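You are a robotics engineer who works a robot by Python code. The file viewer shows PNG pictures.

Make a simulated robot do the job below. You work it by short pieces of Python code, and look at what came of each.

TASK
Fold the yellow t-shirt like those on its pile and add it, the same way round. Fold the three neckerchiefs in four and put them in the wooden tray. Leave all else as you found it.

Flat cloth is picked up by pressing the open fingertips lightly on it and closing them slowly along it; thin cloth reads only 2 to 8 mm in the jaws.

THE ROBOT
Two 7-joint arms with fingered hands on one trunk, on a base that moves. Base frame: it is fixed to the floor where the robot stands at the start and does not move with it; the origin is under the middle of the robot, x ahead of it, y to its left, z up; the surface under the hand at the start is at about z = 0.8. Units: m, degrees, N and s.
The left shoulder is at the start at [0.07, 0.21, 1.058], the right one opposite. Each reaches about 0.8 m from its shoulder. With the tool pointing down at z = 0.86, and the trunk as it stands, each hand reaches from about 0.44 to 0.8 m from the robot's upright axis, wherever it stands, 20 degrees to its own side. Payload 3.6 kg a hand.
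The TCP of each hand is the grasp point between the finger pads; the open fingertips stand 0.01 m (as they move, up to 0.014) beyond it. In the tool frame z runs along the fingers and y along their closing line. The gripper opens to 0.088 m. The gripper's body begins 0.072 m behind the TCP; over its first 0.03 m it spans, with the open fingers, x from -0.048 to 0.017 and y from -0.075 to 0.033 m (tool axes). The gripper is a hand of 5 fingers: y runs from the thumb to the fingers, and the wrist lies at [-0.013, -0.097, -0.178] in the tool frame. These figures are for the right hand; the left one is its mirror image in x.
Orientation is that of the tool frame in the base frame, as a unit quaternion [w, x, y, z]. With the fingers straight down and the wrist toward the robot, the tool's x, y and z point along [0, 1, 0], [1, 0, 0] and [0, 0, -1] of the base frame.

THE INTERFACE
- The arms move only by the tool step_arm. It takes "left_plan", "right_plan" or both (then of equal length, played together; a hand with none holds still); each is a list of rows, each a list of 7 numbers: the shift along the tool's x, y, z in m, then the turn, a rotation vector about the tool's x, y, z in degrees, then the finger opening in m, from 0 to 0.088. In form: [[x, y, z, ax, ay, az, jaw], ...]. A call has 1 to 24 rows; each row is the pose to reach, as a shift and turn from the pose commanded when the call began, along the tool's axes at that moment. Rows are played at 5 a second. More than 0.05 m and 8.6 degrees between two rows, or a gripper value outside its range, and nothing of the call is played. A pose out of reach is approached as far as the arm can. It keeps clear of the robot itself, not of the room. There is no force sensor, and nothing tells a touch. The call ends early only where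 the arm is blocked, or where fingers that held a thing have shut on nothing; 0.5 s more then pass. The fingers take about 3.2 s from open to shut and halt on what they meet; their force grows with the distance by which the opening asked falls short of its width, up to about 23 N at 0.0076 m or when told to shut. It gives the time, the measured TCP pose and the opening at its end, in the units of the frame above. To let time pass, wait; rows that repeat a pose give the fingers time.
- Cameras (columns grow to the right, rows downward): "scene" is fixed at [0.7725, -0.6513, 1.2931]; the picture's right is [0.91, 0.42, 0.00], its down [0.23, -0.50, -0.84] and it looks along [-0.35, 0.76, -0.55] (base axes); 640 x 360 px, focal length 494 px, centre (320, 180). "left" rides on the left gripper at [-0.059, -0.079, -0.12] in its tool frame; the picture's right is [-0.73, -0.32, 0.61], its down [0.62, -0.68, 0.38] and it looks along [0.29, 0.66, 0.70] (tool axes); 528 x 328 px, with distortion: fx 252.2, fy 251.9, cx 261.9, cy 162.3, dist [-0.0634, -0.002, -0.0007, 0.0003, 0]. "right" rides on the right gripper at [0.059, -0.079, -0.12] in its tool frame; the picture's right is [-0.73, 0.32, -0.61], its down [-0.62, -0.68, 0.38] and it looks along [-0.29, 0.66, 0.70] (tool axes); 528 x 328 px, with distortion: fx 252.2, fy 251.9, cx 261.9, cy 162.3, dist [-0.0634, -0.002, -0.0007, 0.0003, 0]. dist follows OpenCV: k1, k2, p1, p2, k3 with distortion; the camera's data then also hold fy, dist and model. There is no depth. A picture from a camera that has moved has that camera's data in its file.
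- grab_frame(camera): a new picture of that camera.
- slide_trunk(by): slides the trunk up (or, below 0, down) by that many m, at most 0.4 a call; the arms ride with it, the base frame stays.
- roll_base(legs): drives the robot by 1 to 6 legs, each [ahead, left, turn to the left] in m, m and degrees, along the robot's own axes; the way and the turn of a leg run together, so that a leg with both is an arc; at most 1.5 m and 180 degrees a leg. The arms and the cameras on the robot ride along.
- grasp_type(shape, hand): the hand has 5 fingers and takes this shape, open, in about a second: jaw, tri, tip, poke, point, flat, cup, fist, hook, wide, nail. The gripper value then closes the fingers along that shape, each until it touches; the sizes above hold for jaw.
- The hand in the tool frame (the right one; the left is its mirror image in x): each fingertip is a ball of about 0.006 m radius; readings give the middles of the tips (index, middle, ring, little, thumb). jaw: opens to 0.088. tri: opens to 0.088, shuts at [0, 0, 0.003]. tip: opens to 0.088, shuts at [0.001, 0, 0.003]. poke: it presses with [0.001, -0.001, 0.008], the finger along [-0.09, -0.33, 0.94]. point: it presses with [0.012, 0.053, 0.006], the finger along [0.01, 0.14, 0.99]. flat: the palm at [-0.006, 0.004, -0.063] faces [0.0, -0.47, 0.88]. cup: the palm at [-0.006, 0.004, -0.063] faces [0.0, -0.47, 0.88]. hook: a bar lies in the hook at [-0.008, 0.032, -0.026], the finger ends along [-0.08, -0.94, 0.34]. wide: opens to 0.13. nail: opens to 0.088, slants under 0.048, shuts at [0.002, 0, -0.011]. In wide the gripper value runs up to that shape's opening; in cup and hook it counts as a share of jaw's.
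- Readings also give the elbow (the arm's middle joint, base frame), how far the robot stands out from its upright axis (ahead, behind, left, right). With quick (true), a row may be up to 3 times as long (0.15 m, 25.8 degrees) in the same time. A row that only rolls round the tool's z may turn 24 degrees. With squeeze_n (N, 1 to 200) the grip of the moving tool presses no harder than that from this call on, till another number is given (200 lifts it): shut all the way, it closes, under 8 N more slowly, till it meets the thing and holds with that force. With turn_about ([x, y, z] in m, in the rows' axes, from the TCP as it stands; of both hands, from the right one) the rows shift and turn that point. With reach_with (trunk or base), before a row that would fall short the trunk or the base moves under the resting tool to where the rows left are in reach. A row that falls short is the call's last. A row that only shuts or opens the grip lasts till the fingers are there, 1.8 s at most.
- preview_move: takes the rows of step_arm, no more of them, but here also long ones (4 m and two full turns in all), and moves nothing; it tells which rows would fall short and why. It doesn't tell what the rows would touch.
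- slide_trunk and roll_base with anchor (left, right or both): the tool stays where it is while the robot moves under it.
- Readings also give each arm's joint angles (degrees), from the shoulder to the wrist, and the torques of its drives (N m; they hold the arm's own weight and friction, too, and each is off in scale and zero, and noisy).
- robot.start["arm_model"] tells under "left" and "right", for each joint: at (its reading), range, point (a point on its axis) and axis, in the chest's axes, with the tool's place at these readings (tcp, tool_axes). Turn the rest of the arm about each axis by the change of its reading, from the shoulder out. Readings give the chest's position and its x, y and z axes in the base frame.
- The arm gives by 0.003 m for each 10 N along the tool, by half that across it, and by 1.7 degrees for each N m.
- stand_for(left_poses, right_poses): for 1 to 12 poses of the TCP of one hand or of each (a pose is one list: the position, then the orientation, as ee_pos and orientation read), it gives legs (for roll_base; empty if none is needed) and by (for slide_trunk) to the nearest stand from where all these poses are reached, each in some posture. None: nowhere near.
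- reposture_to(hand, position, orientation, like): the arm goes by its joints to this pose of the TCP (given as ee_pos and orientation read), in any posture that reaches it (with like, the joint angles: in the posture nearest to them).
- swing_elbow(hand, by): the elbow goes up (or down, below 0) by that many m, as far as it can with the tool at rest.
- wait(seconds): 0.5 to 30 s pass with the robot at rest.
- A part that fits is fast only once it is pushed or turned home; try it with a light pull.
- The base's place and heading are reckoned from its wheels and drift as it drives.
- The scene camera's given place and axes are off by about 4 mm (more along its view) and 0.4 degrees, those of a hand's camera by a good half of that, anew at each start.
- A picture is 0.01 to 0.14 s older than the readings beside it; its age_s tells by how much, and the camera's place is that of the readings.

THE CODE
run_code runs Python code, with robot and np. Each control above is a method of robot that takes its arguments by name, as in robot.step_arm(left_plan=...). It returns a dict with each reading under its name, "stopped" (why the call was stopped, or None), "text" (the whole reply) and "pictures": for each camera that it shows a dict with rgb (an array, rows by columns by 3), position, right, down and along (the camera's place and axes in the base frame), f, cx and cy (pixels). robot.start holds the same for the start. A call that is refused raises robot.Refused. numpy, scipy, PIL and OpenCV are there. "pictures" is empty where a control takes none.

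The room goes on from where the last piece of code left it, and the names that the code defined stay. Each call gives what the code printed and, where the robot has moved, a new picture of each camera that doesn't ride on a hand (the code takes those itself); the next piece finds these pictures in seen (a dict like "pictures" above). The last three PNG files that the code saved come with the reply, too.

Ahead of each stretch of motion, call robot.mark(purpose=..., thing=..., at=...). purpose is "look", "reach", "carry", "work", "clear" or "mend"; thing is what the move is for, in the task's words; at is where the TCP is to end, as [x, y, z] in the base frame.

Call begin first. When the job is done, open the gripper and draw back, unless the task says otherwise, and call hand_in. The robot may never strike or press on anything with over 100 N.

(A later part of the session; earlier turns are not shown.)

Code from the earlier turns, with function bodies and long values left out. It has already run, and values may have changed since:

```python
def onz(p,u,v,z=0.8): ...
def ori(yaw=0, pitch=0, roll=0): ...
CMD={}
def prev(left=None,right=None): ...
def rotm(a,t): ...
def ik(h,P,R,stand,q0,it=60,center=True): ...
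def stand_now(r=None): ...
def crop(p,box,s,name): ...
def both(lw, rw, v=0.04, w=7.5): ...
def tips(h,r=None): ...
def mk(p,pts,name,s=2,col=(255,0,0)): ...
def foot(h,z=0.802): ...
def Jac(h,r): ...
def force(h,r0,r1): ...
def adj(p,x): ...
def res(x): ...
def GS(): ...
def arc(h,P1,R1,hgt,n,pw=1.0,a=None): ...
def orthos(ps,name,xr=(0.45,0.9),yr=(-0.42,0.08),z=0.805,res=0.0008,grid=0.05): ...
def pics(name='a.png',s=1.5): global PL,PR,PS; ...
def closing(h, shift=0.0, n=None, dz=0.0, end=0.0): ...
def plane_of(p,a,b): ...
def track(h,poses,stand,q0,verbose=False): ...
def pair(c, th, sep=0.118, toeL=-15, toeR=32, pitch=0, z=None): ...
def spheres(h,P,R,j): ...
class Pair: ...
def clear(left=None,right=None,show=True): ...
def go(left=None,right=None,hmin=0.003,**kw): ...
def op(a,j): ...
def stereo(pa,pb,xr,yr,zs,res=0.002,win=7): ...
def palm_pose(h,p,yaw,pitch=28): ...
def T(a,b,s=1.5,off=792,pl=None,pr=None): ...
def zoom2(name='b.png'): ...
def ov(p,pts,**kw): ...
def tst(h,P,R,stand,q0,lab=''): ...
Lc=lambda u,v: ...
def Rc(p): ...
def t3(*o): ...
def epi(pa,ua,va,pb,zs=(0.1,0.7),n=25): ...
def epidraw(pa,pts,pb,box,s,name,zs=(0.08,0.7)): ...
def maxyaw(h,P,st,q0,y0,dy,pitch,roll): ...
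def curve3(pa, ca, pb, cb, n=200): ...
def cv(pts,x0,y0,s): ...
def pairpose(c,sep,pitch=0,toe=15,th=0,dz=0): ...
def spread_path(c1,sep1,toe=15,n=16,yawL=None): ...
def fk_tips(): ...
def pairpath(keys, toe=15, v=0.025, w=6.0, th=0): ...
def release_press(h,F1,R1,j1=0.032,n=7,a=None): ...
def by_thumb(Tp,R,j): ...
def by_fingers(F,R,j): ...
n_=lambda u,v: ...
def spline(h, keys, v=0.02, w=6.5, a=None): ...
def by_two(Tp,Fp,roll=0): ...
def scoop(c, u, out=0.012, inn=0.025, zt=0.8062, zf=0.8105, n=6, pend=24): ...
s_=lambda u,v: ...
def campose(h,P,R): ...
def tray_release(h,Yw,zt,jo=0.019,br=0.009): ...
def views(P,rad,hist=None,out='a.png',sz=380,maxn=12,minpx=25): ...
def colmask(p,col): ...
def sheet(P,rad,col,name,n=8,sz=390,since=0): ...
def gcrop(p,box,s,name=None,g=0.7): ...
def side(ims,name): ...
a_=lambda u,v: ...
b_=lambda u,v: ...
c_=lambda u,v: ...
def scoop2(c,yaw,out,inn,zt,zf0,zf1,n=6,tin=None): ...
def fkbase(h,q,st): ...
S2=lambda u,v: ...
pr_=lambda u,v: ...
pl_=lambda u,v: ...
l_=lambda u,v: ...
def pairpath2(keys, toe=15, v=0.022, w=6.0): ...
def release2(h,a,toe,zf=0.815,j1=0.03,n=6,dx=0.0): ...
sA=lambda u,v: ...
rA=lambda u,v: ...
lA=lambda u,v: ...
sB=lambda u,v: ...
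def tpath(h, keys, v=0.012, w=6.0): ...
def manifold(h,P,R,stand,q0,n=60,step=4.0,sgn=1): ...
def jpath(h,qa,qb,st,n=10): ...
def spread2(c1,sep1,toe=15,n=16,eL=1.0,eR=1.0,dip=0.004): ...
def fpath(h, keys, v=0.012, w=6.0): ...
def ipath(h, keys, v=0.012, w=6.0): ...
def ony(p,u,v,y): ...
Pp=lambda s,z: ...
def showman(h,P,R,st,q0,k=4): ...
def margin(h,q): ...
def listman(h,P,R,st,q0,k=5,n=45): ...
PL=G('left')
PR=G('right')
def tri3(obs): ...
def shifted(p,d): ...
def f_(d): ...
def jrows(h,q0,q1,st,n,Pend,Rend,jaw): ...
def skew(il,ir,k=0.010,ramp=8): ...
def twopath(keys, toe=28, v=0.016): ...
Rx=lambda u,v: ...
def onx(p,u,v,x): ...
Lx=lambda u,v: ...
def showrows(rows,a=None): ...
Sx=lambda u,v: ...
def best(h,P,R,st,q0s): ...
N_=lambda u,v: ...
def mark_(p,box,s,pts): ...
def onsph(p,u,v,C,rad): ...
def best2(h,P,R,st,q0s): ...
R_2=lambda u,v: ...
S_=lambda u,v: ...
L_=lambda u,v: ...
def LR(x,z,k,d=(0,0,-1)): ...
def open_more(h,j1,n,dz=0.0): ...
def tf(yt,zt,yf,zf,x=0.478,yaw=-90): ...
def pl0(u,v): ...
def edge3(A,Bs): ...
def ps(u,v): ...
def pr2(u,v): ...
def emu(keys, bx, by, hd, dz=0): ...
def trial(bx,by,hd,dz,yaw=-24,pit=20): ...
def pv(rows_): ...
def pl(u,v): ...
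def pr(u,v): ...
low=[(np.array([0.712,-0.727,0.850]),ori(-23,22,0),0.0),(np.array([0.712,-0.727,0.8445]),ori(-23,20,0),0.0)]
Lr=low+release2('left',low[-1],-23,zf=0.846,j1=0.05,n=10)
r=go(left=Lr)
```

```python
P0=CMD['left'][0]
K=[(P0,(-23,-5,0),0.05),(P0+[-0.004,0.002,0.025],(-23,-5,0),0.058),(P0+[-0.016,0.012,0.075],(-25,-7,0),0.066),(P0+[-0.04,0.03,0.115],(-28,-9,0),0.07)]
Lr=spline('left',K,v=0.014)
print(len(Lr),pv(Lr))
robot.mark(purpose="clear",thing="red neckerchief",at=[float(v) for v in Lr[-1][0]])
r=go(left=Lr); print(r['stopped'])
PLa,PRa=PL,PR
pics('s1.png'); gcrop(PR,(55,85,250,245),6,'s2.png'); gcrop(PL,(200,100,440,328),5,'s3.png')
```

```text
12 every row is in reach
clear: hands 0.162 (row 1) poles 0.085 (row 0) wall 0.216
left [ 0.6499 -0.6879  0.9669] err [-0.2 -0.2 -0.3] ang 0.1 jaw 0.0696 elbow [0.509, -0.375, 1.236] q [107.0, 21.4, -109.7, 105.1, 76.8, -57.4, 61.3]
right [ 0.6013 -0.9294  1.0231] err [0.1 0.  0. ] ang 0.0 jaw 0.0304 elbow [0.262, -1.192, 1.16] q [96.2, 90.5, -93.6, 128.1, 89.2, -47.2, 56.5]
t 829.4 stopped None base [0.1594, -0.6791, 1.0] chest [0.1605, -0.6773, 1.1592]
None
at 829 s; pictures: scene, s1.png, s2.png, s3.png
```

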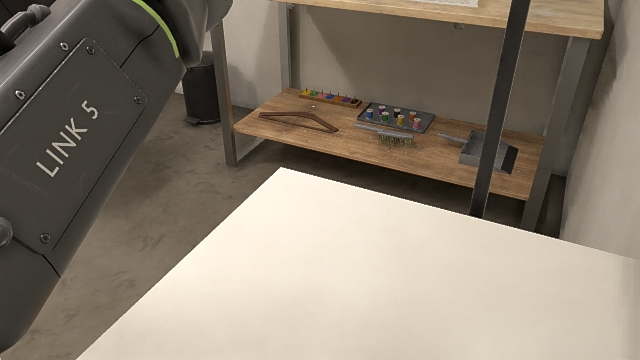

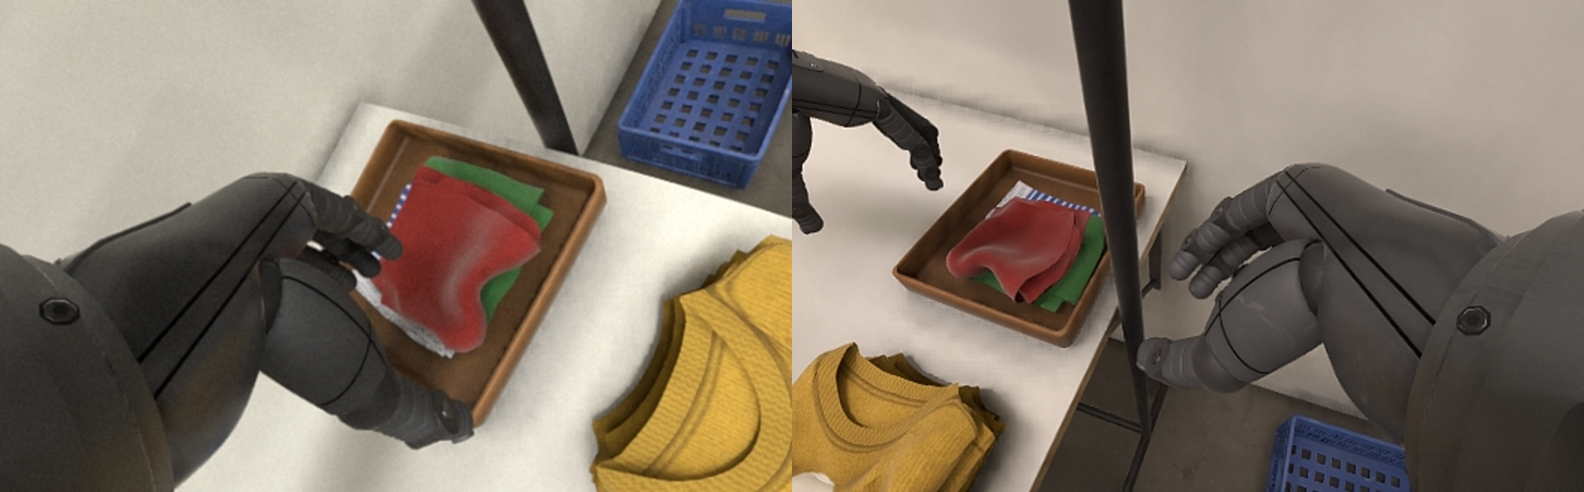

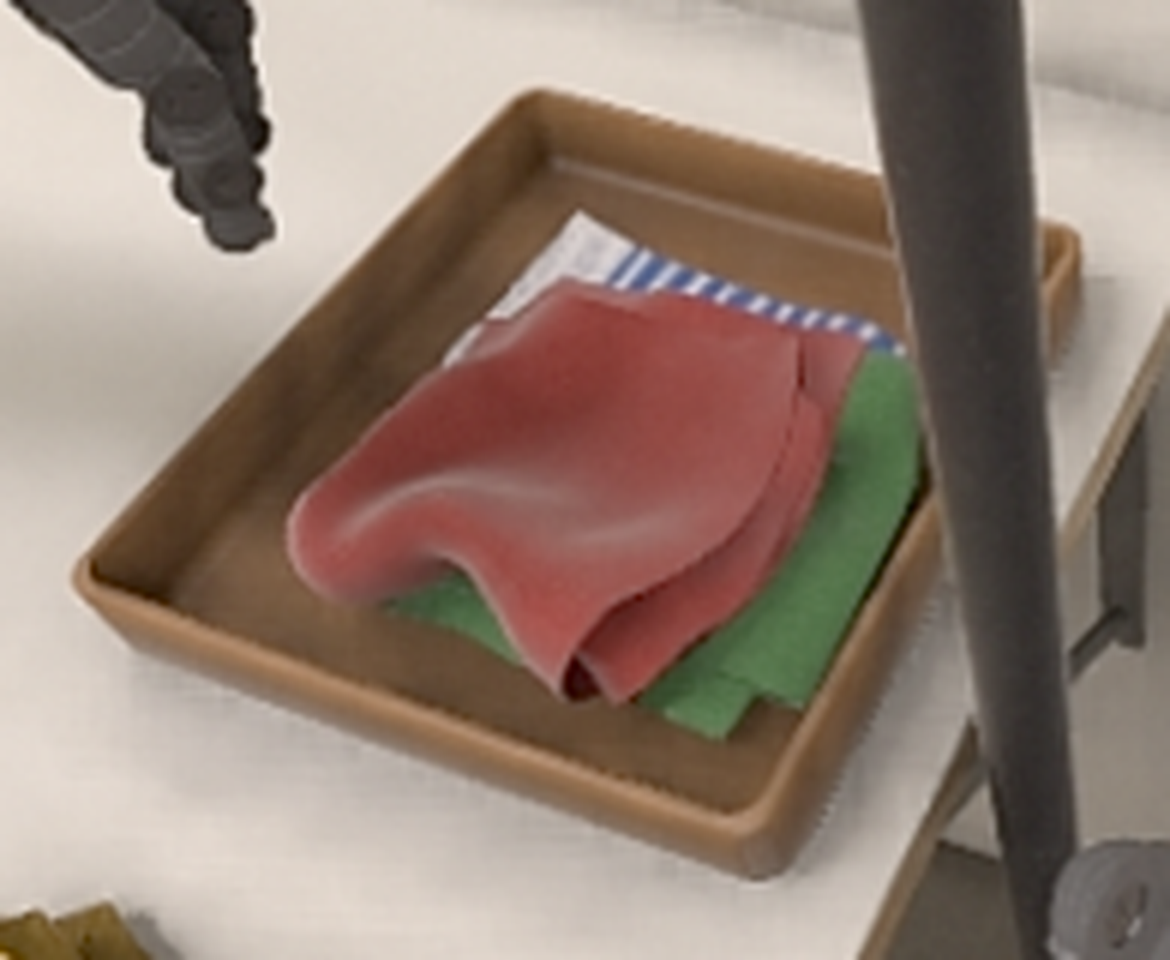

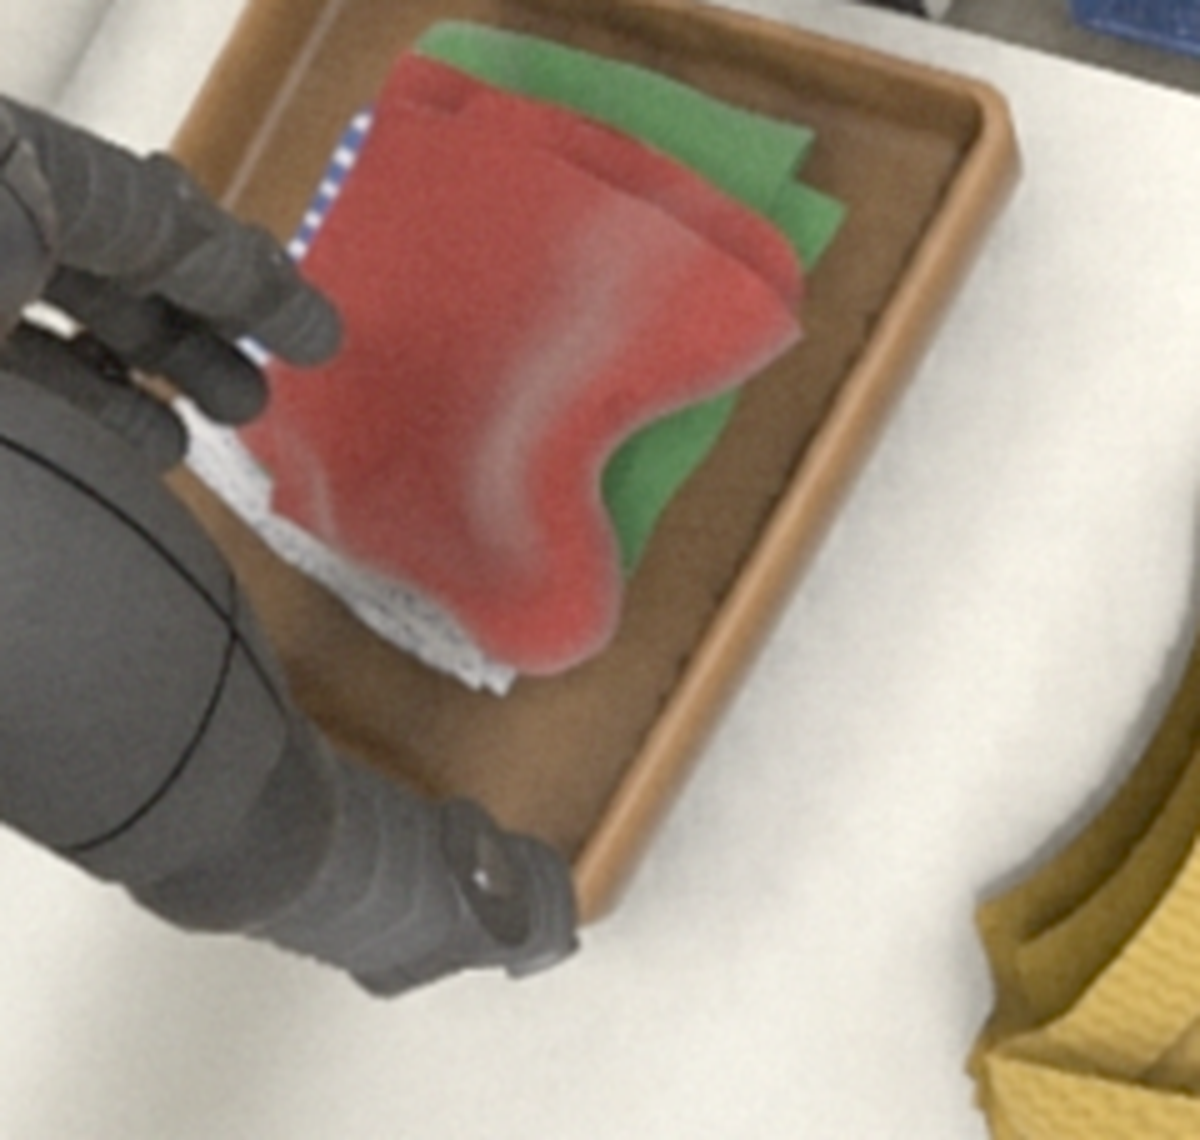

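```python
def pr(u,v): return (PR,55+u/6,85+v/6)
def pl(u,v): return (PL,200+u/5,100+v/5)
def pla(u,v): return (PLa,150+u/4,60+v/4)
for n,obs in dict(arch=[pr(455,555),pl(603,470),pla(540,695)],crease_out=[pr(565,693),pl(802,335),pla(835,540)],crease_in=[pr(620,702),pl(800,300),pla(845,490)],second=[pr(865,342),pl(405,55),pla(397,130)],top=[pr(805,333),pl(385,100),pla(375,185)],crease_far=[pr(300,560),pl(545,672),pla(450,955)],notch=[pr(482,320),pl(270,508)],ridge=[pr(430,485),pl(500,480)]).items():
    X,e=tri3(obs); print(n,np.round(X,3),e)
orthos([PR,PL],'s3.png',(0.62,0.88),(-0.84,-0.58),0.835,0.00043,0.02)
```

```text
arch [ 0.687 -0.708  0.83 ] [0.0039 0.003  0.0014]
crease_out [ 0.661 -0.754  0.827] [0.0042 0.0026 0.0017]
crease_in [ 0.668 -0.763  0.816] [0.0037 0.002  0.0017]
second [ 0.783 -0.784  0.84 ] [0.0016 0.002  0.0008]
top [ 0.777 -0.77   0.844] [0.0021 0.0009 0.0021]
crease_far [ 0.68 -0.66  0.82] [0.0022 0.0014 0.0019]
notch [ 0.774 -0.657  0.815] [0.0019 0.0019]
ridge [ 0.703 -0.696  0.84 ] [0.0014 0.0014]
at 829 s; pictures: s3.png
```

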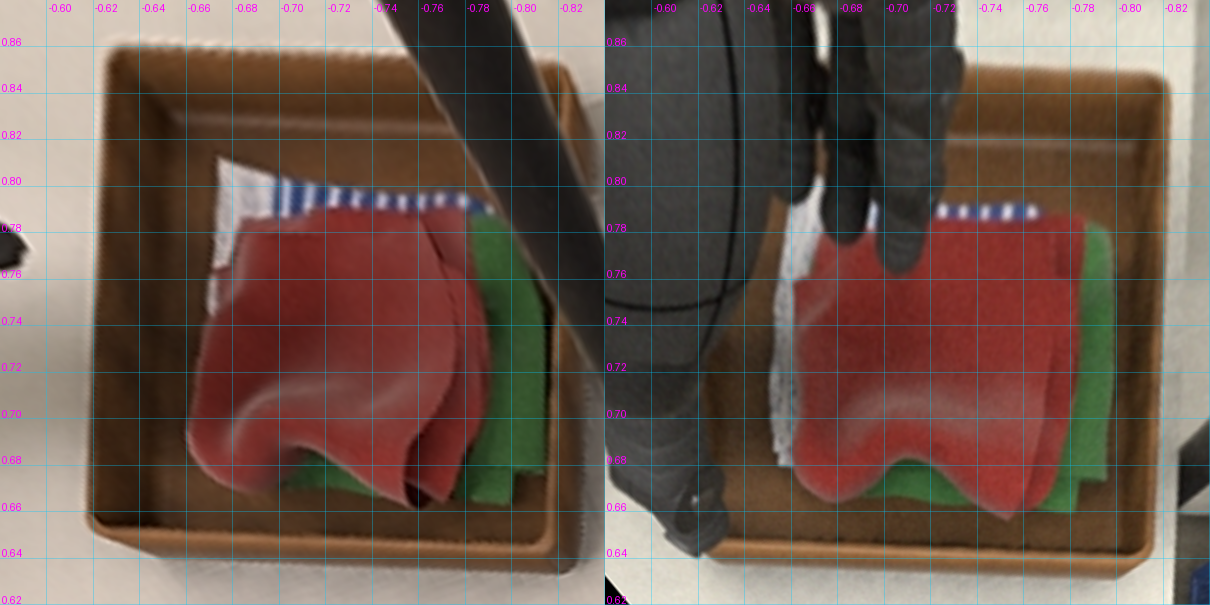

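```python
from PIL import Image
im=np.array(Image.open('s3.png').convert('RGB')).astype(int)
print(im.shape)
w=im.shape[1]//2
for k in (0,1):
    a=im[:,k*w:(k+1)*w]
    m=(a[...,0]>1.55*a[...,1])&(abs(a[...,1]-a[...,2])<12)&(a[...,0]>55)
    from scipy import ndimage as ndi
    m=ndi.binary_fill_holes(ndi.binary_closing(m,iterations=4)); m=ndi.binary_opening(m,iterations=3)
    lab,n=ndi.label(m); big=np.argmax(np.bincount(lab.ravel())[1:])+1
    A=(lab==big).sum()*0.00043**2
    print(k,A,A/0.0625)
```

```text
(605, 1210, 3)
0 0.0132723069 0.2123569104
1 0.0127259274 0.2036148384
at 829 s; pictures: none, as the robot has not moved
```

```python
o=(-24,20,0)
K=[((0.672,-0.70,0.915),(-26,6,0),0.062),((0.700,-0.708,0.868),o,0.056)]
A=tpath('left',K,v=0.016)
sv=CMD['left']; CMD['left']=A[-1]
B=tpath('left',[((0.701,-0.708,0.846),o,0.056),((0.696,-0.708,0.834),o,0.056),((0.689,-0.708,0.8265),o,0.056)],v=0.007); CMD['left']=sv
showrows(A+B,sv); print(pv(A+B)); clear(A+B,None)
print([np.round(P+R_.apply([-0.059,-0.079,-0.12]),3) for P,R_,j in (A+B)[-2:]])
```

```text
[ 0.658 -0.693  0.963] 0.069 thumb [ 0.622  -0.6736  0.9661] fing [ 0.693 -0.711  0.954] 0.01 1.4
[ 0.666 -0.698  0.957] 0.068 thumb [ 0.6307 -0.679   0.9594] fing [ 0.701 -0.716  0.95 ] 0.011 1.7
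[ 0.675 -0.703  0.951] 0.067 thumb [ 0.6399 -0.6845  0.9515] fing [ 0.71  -0.721  0.945] 0.012 2.1
[ 0.684 -0.707  0.944] 0.066 thumb [ 0.6493 -0.6897  0.9425] fing [ 0.718 -0.725  0.94 ] 0.012 2.5
[ 0.693 -0.711  0.936] 0.064 thumb [ 0.6586 -0.6944  0.9326] fing [ 0.727 -0.729  0.933] 0.013 2.8
[ 0.701 -0.715  0.927] 0.063 thumb [ 0.6675 -0.6984  0.9222] fing [ 0.735 -0.731  0.927] 0.012 3.0
[ 0.708 -0.717  0.918] 0.061 thumb [ 0.6758 -0.7014  0.9114] fing [ 0.741 -0.733  0.92 ] 0.012 3.1
[ 0.715 -0.719  0.909] 0.06 thumb [ 0.6833 -0.7039  0.9003] fing [ 0.747 -0.734  0.912] 0.011 3.3
[ 0.72 -0.72  0.9 ] 0.059 thumb [ 0.6899 -0.7059  0.8892] fing [ 0.752 -0.735  0.905] 0.011 3.3
[ 0.725 -0.721  0.891] 0.057 thumb [ 0.6954 -0.7073  0.8787] fing [ 0.756 -0.735  0.898] 0.01 3.2
[ 0.729 -0.721  0.883] 0.056 thumb [ 0.7001 -0.7081  0.8691] fing [ 0.759 -0.734  0.891] 0.009 3.0
[ 0.729 -0.721  0.878] 0.056 thumb [ 0.7006 -0.7081  0.8648] fing [ 0.759 -0.734  0.887] 0.004 0.0
[ 0.729 -0.721  0.874] 0.056 thumb [ 0.7009 -0.7081  0.86  ] fing [ 0.76  -0.734  0.882] 0.005 0.0
[ 0.73  -0.721  0.868] 0.056 thumb [ 0.7011 -0.7081  0.8547] fing [ 0.76  -0.734  0.877] 0.005 0.0
[ 0.73  -0.721  0.863] 0.056 thumb [ 0.7011 -0.7081  0.8493] fing [ 0.76  -0.734  0.872] 0.005 0.0
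[ 0.729 -0.721  0.857] 0.056 thumb [ 0.7006 -0.7081  0.8438] fing [ 0.759 -0.734  0.866] 0.006 0.0
[ 0.727 -0.721  0.852] 0.056 thumb [ 0.6981 -0.7081  0.8385] fing [ 0.757 -0.734  0.861] 0.006 0.0
[ 0.724 -0.721  0.848] 0.056 thumb [ 0.6954 -0.7081  0.834 ] fing [ 0.754 -0.734  0.856] 0.005 0.0
[ 0.721 -0.721  0.844] 0.056 thumb [ 0.6923 -0.7081  0.8304] fing [ 0.751 -0.734  0.853] 0.005 0.0
[ 0.718 -0.721  0.841] 0.056 thumb [ 0.6891 -0.7081  0.8276] fing [ 0.748 -0.734  0.85 ] 0.004 0.0
every row is in reach
clear: hands 0.175 (row 5) poles 0.085 (row 6) wall 0.186
[array([ 0.592, -0.728,  0.93 ]), array([ 0.588, -0.728,  0.927])]
at 829 s; pictures: scene
```

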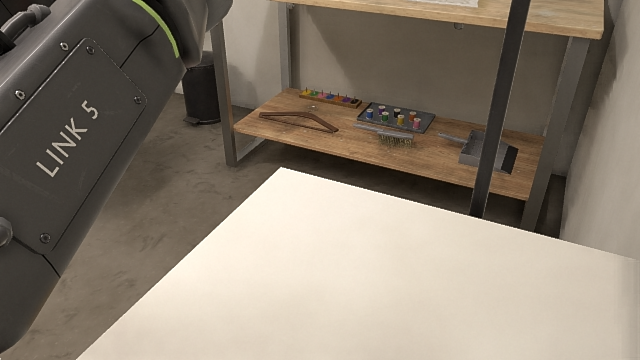

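```python
robot.mark(purpose="reach",thing="red neckerchief",at=[float(v) for v in A[-1][0]])
r=go(left=A); print(r['stopped'])
PLb=PL
pics('s1.png'); gcrop(PR,(40,70,250,250),5,'s2.png'); gcrop(PL,(200,100,460,328),5,'s3.png')
```

```text
clear: hands 0.175 (row 5) poles 0.085 (row 6) wall 0.187
left [ 0.7287 -0.7214  0.8823] err [ 0.  -0.6 -0.3] ang 0.3 jaw 0.0553 elbow [0.522, -0.387, 1.132] q [87.1, 18.8, -112.3, 98.7, 18.3, -51.0, 93.3]
right [ 0.6015 -0.9297  1.023 ] err [ 0.3 -0.3 -0.1] ang 0.0 jaw 0.0304 elbow [0.262, -1.192, 1.16] q [96.3, 90.5, -93.5, 128.2, 89.3, -47.4, 56.5]
t 832.2 stopped None base [0.1594, -0.6791, 1.0] chest [0.1608, -0.6776, 1.1584]
None
at 832 s; pictures: scene, s1.png, s2.png, s3.png
```

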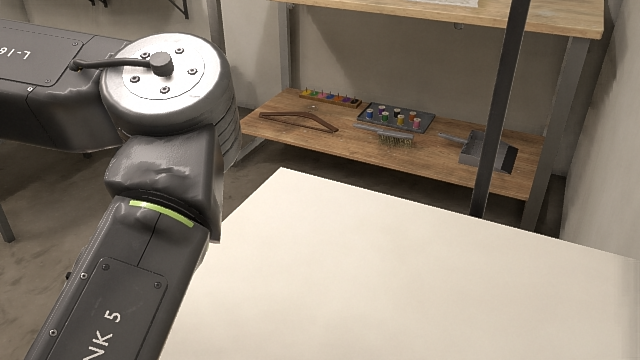

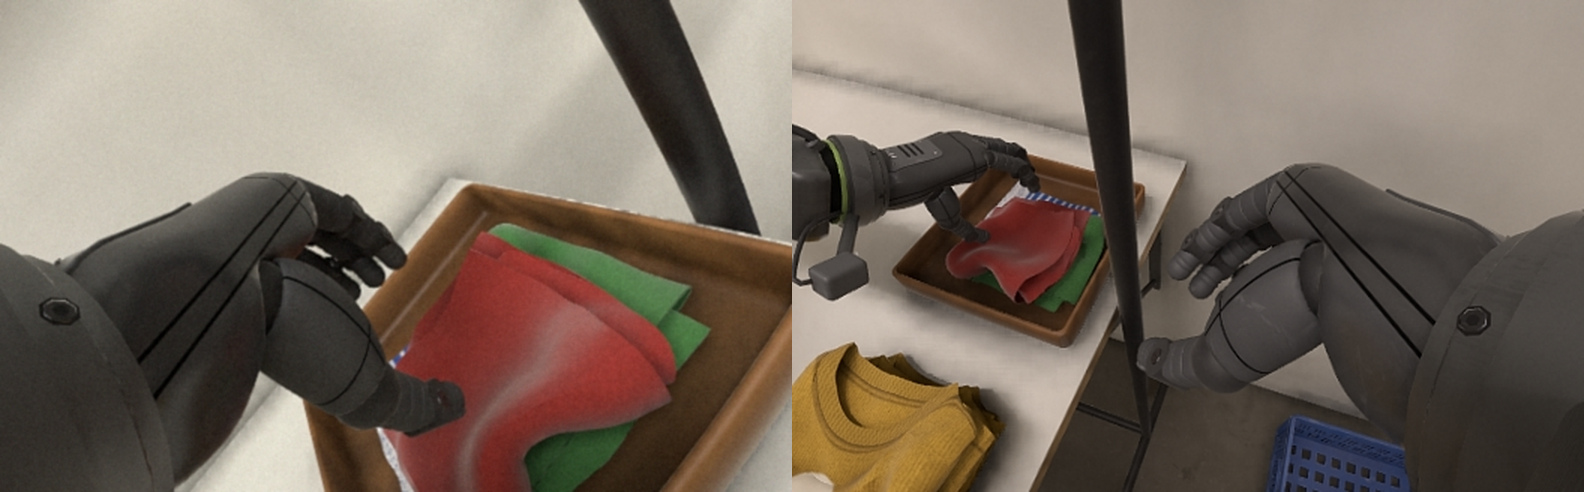

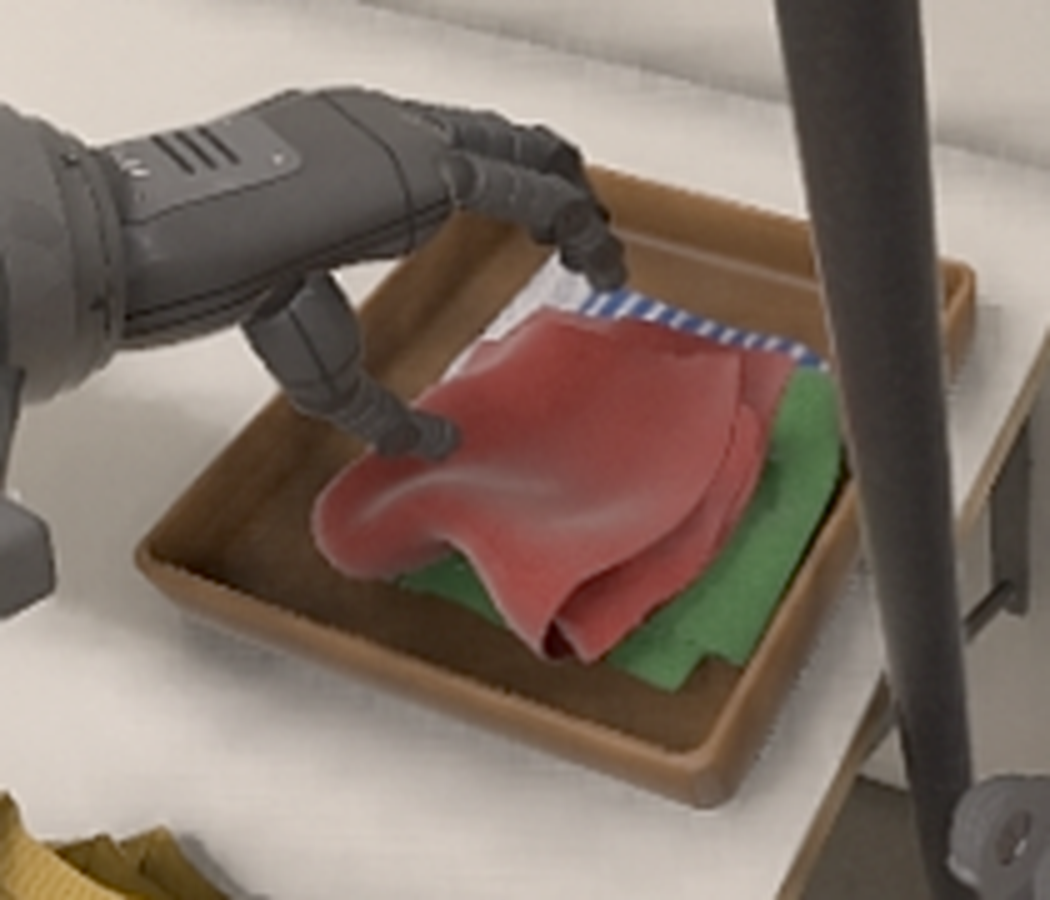

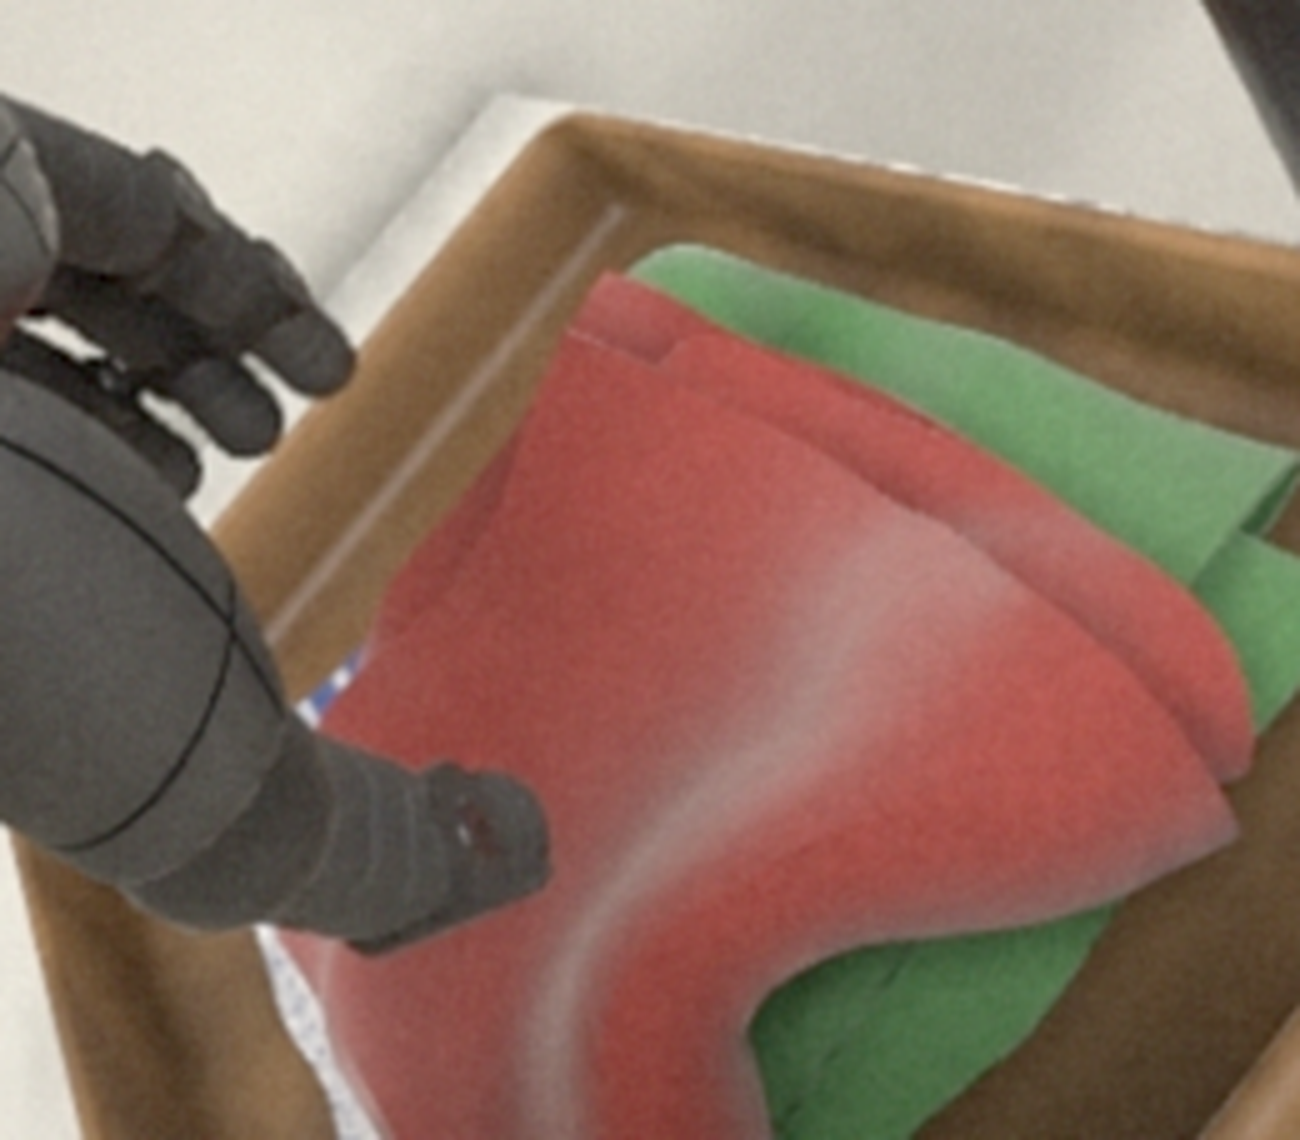

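```python
robot.mark(purpose="work",thing="red neckerchief",at=[float(v) for v in B[-1][0]])
r=go(left=B); print(r['stopped'])
pics('s1.png'); gcrop(PR,(40,70,250,250),5,'s2.png'); gcrop(PL,(200,100,460,328),5,'s3.png'); print(tips('left')[4])
```

```text
clear: hands 0.188 (row 0) poles 0.086 (row 8) wall 0.186
left [ 0.7173 -0.7211  0.8412] err [-0.4 -0.3  0.1] ang 0.2 jaw 0.0556 elbow [0.518, -0.391, 1.103] q [81.3, 18.1, -113.2, 96.9, 11.5, -51.3, 96.2]
right [ 0.6014 -0.9297  1.023 ] err [ 0.2 -0.3 -0.1] ang 0.0 jaw 0.0304 elbow [0.262, -1.192, 1.161] q [96.2, 90.5, -93.7, 128.2, 89.1, -47.2, 56.5]
t 834.6 stopped None base [0.1594, -0.6791, 1.0] chest [0.1605, -0.6776, 1.1596]
None
[ 0.689064   -0.70822876  0.82790189]
at 835 s; pictures: scene, s1.png, s2.png, s3.png
```

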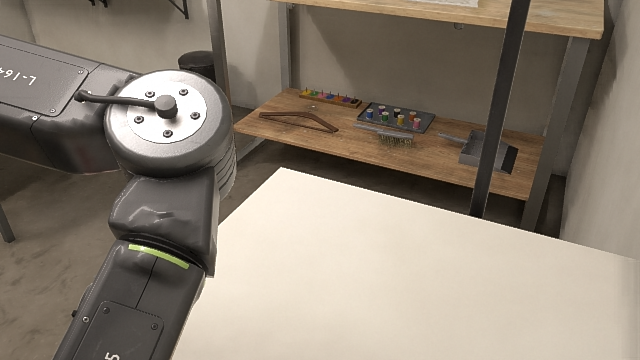

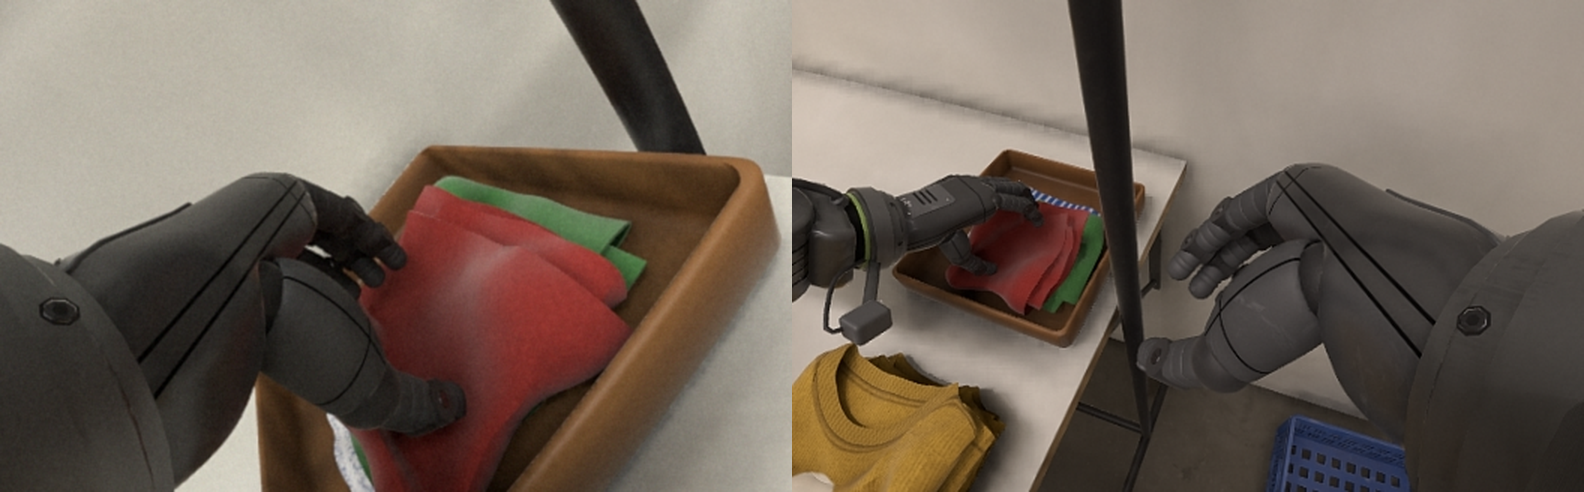

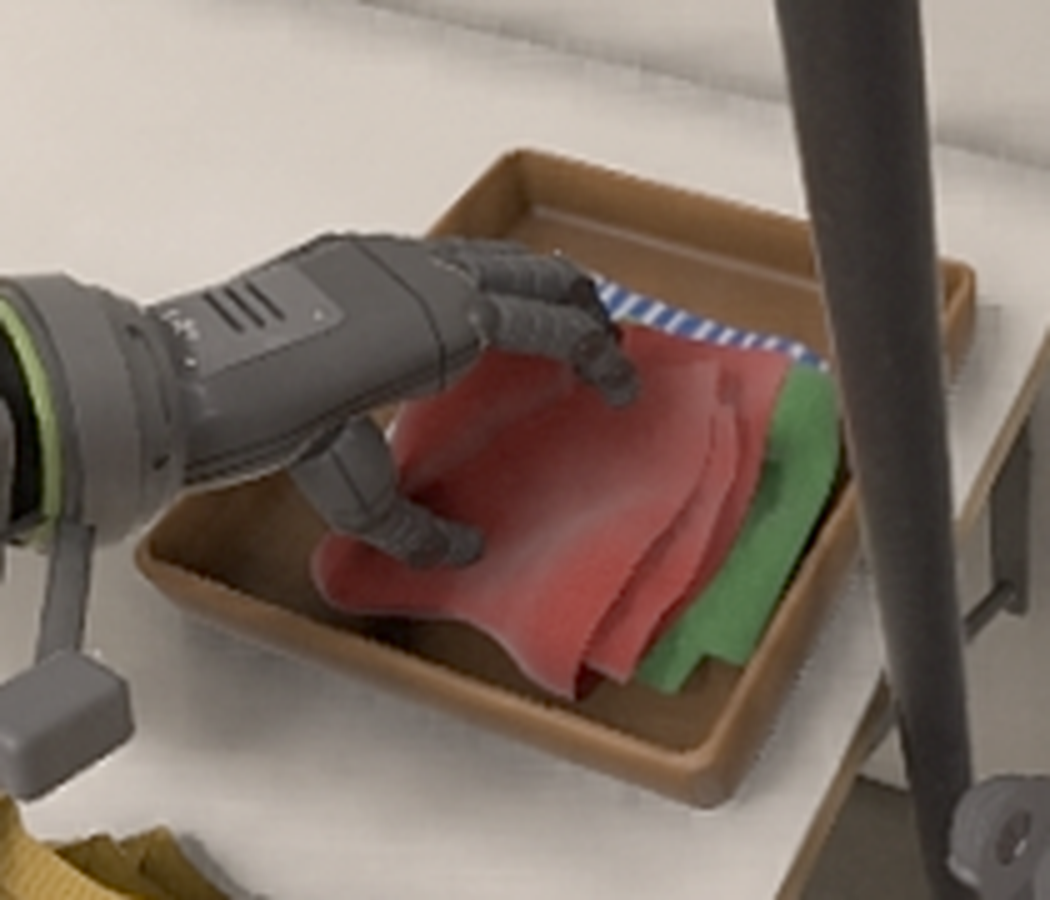

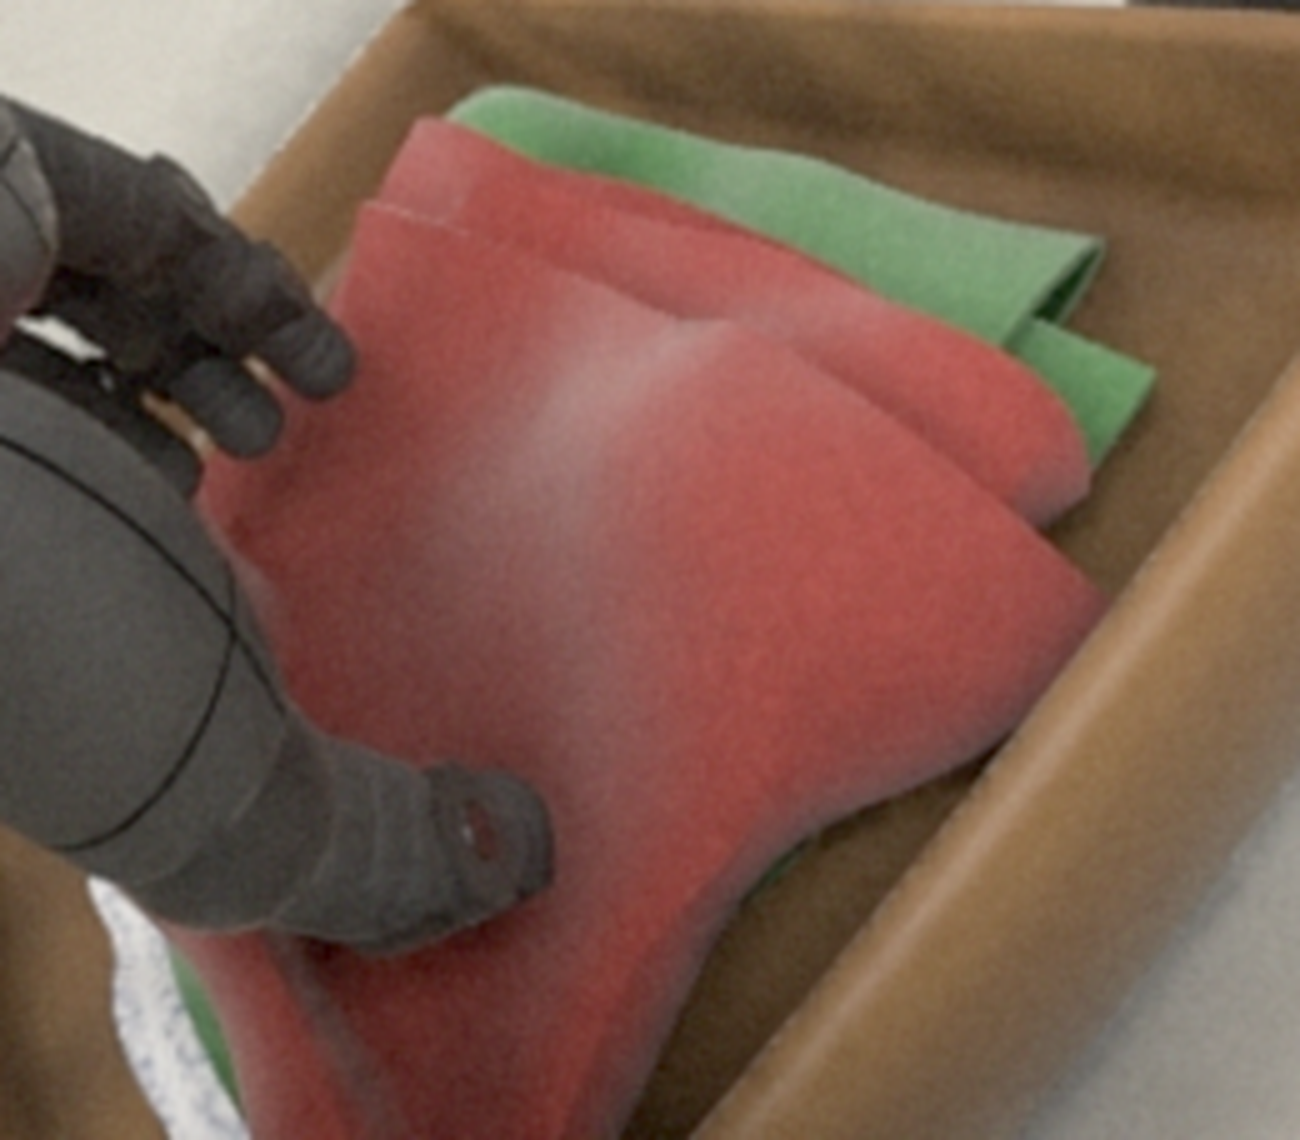

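```python
A=tpath('left',[((0.694,-0.708,0.829),o,0.056),((0.696,-0.708,0.836),o,0.056),((0.696,-0.708,0.856),o,0.056)],v=0.008)
sv=CMD['left']; CMD['left']=A[-1]
B=tpath('left',[((0.678,-0.70,0.905),(-26,10,0),0.064),((0.615,-0.665,0.975),(-28,-6,0),0.075)],v=0.02); CMD['left']=sv
print(len(A+B),pv(A+B))
robot.mark(purpose="clear",thing="red neckerchief",at=[float(v) for v in B[-1][0]])
r=go(left=A+B); print(r['stopped'])
pics('s1.png'); gcrop(PR,(55,85,250,245),6,'s2.png')
orthos([PR,PL],'s3.png',(0.62,0.88),(-0.84,-0.58),0.83,0.00043,0.02)
```

```text
16 every row is in reach
clear: hands 0.179 (row 9) poles 0.086 (row 8) wall 0.191
left [ 0.6535 -0.686   0.9735] err [-0.4 -0.3  0.1] ang 0.1 jaw 0.0749 elbow [0.505, -0.37, 1.247] q [109.6, 22.1, -112.0, 107.2, 74.3, -54.5, 64.4]
right [ 0.6014 -0.9295  1.0231] err [ 0.2 -0.1  0. ] ang 0.0 jaw 0.0304 elbow [0.262, -1.192, 1.16] q [96.3, 90.5, -93.6, 128.1, 89.3, -47.3, 56.5]
t 838.3 stopped None base [0.1594, -0.6791, 1.0] chest [0.1605, -0.6774, 1.1586]
None
at 838 s; pictures: scene, s1.png, s2.png, s3.png
```

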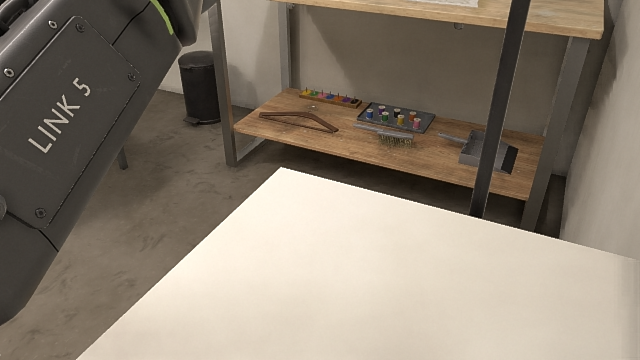

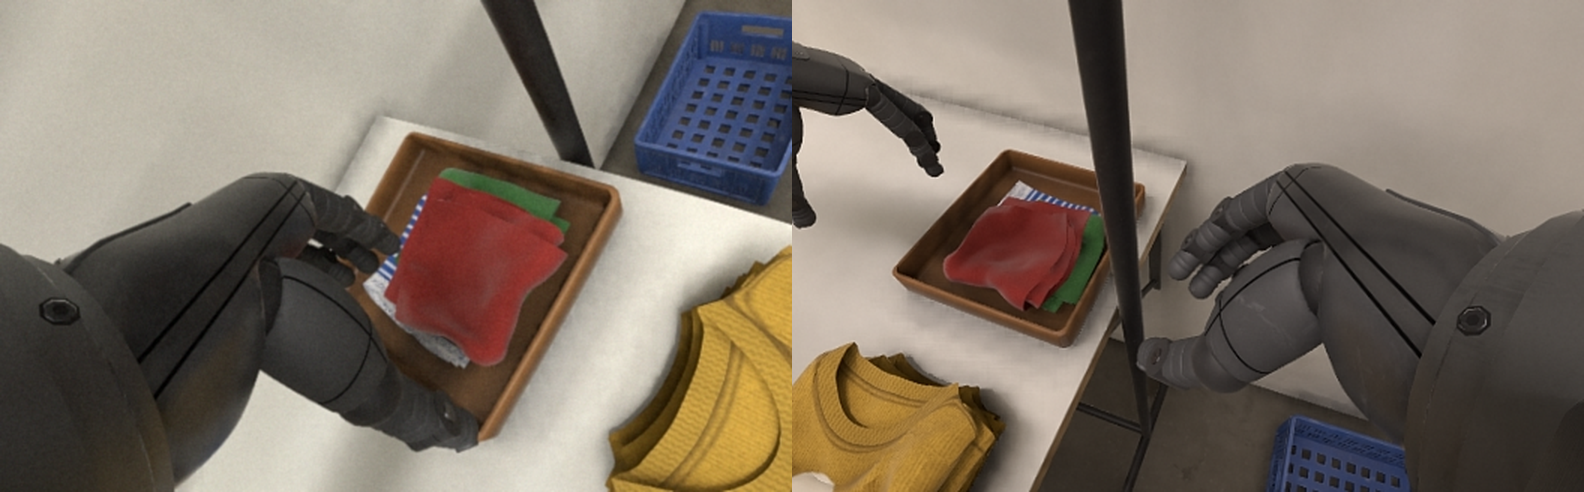

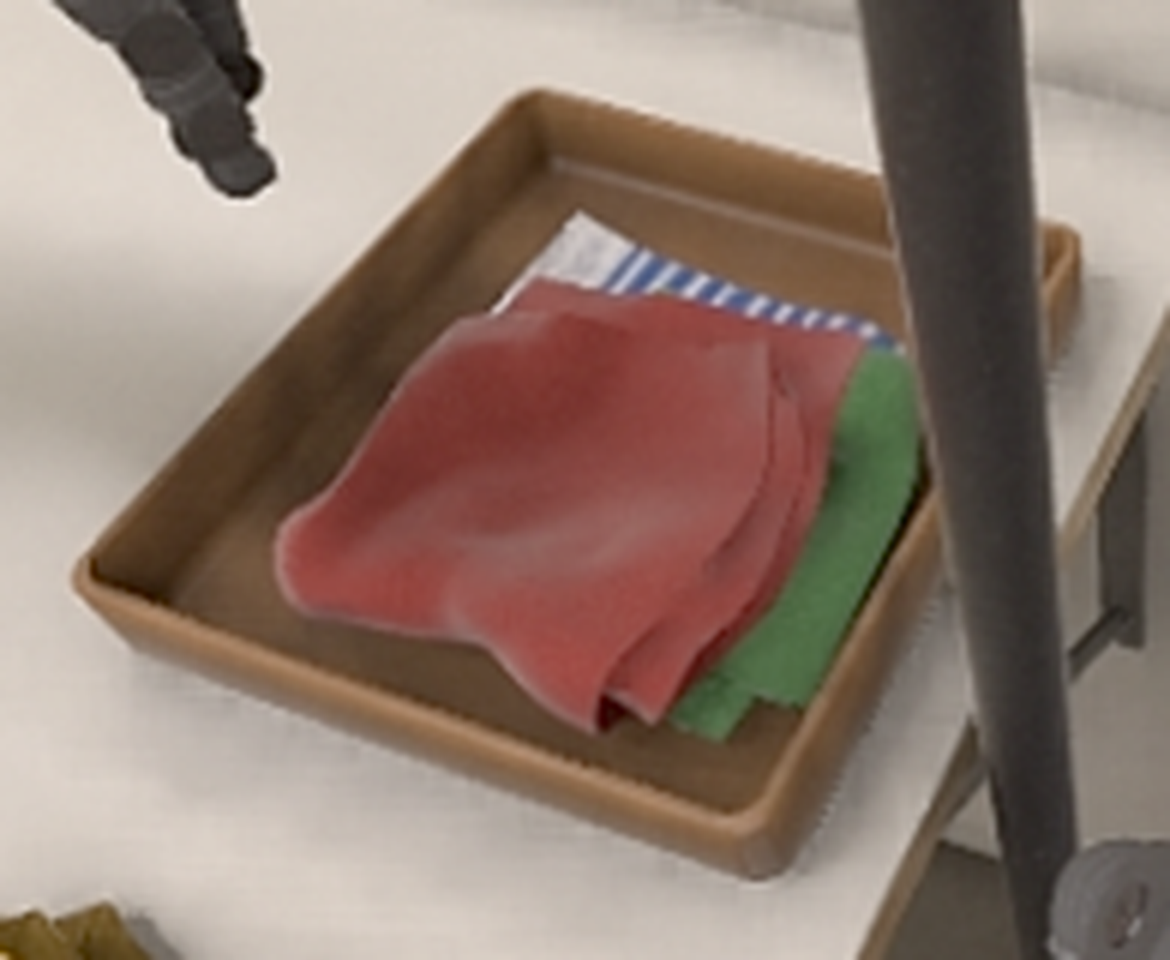

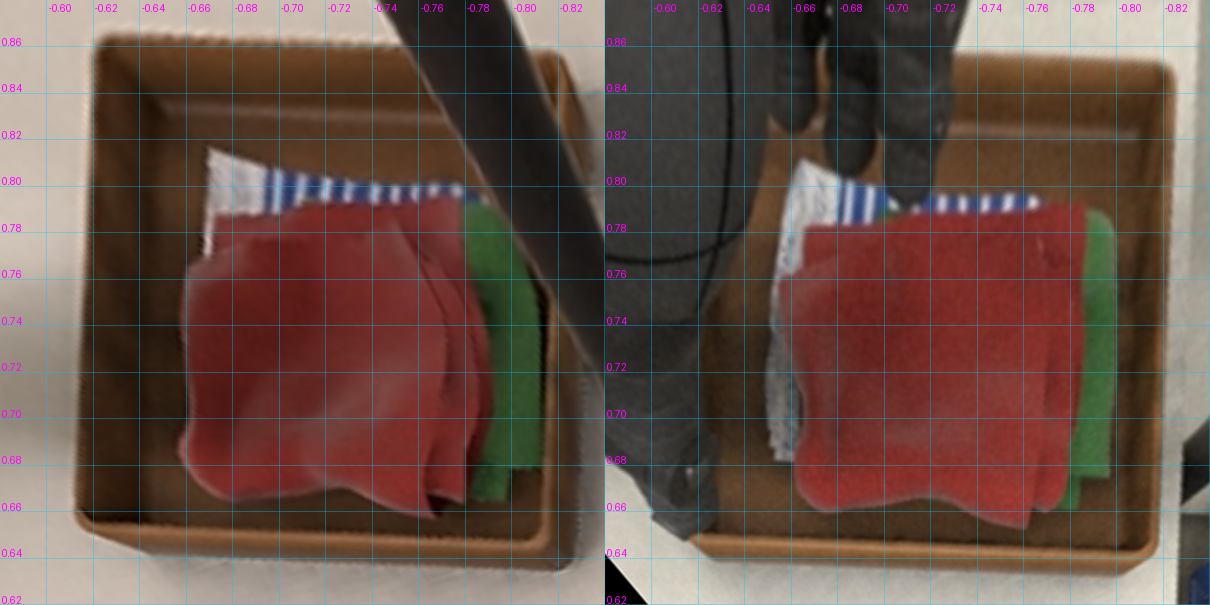

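```python
PL_,RL_,jl=CMD['left']; PR_,RR_,jr=CMD['right']
n=11
Lr=[(PL_+np.array([-0.12,0.07,0.075])*s,RL_,jl+(0.088-jl)*min(1,t*2.5)) for t in np.arange(1,n+1)/n for s in [3*t*t-2*t**3]]
Rr=[(PR_+np.array([-0.045,0.0,0.02])*s,RR_,jr+(0.088-jr)*t) for t in np.arange(1,n+1)/n for s in [3*t*t-2*t**3]]
print(prev(left=Lr,right=Rr)['text'][:200]); clear(Lr,Rr)
```

```text
every row is in reach
left fingertips at the last pose, as now bent (base frame): [[0.57, -0.64, 1.04], [0.575, -0.628, 1.041], [0.583, -0.616, 1.044], [0.59, -0.604, 1.058], [0.495, -0.595, 1.051]]
right fingertips at the last pose, as now bent (base frame): [[0.578, -0.925, 1.042], [0.576, -0.936, 1.034], [0.576, -0.95, 1.028], [0.576, -0.966, 1.029], [0.535, -0.927, 1.043]]
every row is in reach
left fingertips at the last pose, as now bent (base frame): [[0.57, -0.64, 1.04], [0.575, -0.628, 1.041], [0.583, -0.616, 1.044], [0.59, -0.604, 1.058], [0.495, -0.595, 1.051]]
r
clear: hands 0.200 (row 0) poles 0.105 (row 0) wall 0.243
at 838 s; pictures: scene
```

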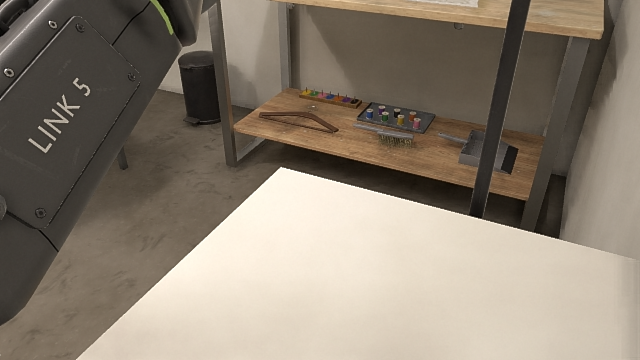

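```python
robot.mark(purpose="clear",thing="neckerchiefs in the wooden tray",at=[float(v) for v in Lr[-1][0]])
r=go(left=Lr,right=Rr); print(r['stopped'])
pics('s1.png'); gcrop(PL,(200,40,528,328),4,'s2.png'); gcrop(PR,(0,70,260,328),4,'s3.png')
```

```text
clear: hands 0.200 (row 0) poles 0.105 (row 0) wall 0.243
left [ 0.5336 -0.6161  1.0486] err [-0.3 -0.4  0.2] ang 0.2 jaw 0.0871 elbow [0.4341, -0.283, 1.292] q [124.1, 40.7, -106.6, 136.6, 82.4, -63.8, 71.2]
right [ 0.5561 -0.9293  1.0433] err [-0.1  0.1  0.2] ang 0.0 jaw 0.0878 elbow [0.22, -1.193, 1.157] q [98.1, 98.2, -89.9, 136.2, 92.4, -51.6, 56.9]
t 840.8 stopped None base [0.1594, -0.6791, 1.0] chest [0.1597, -0.677, 1.1585]
None
at 841 s; pictures: scene, s1.png, s2.png, s3.png
```

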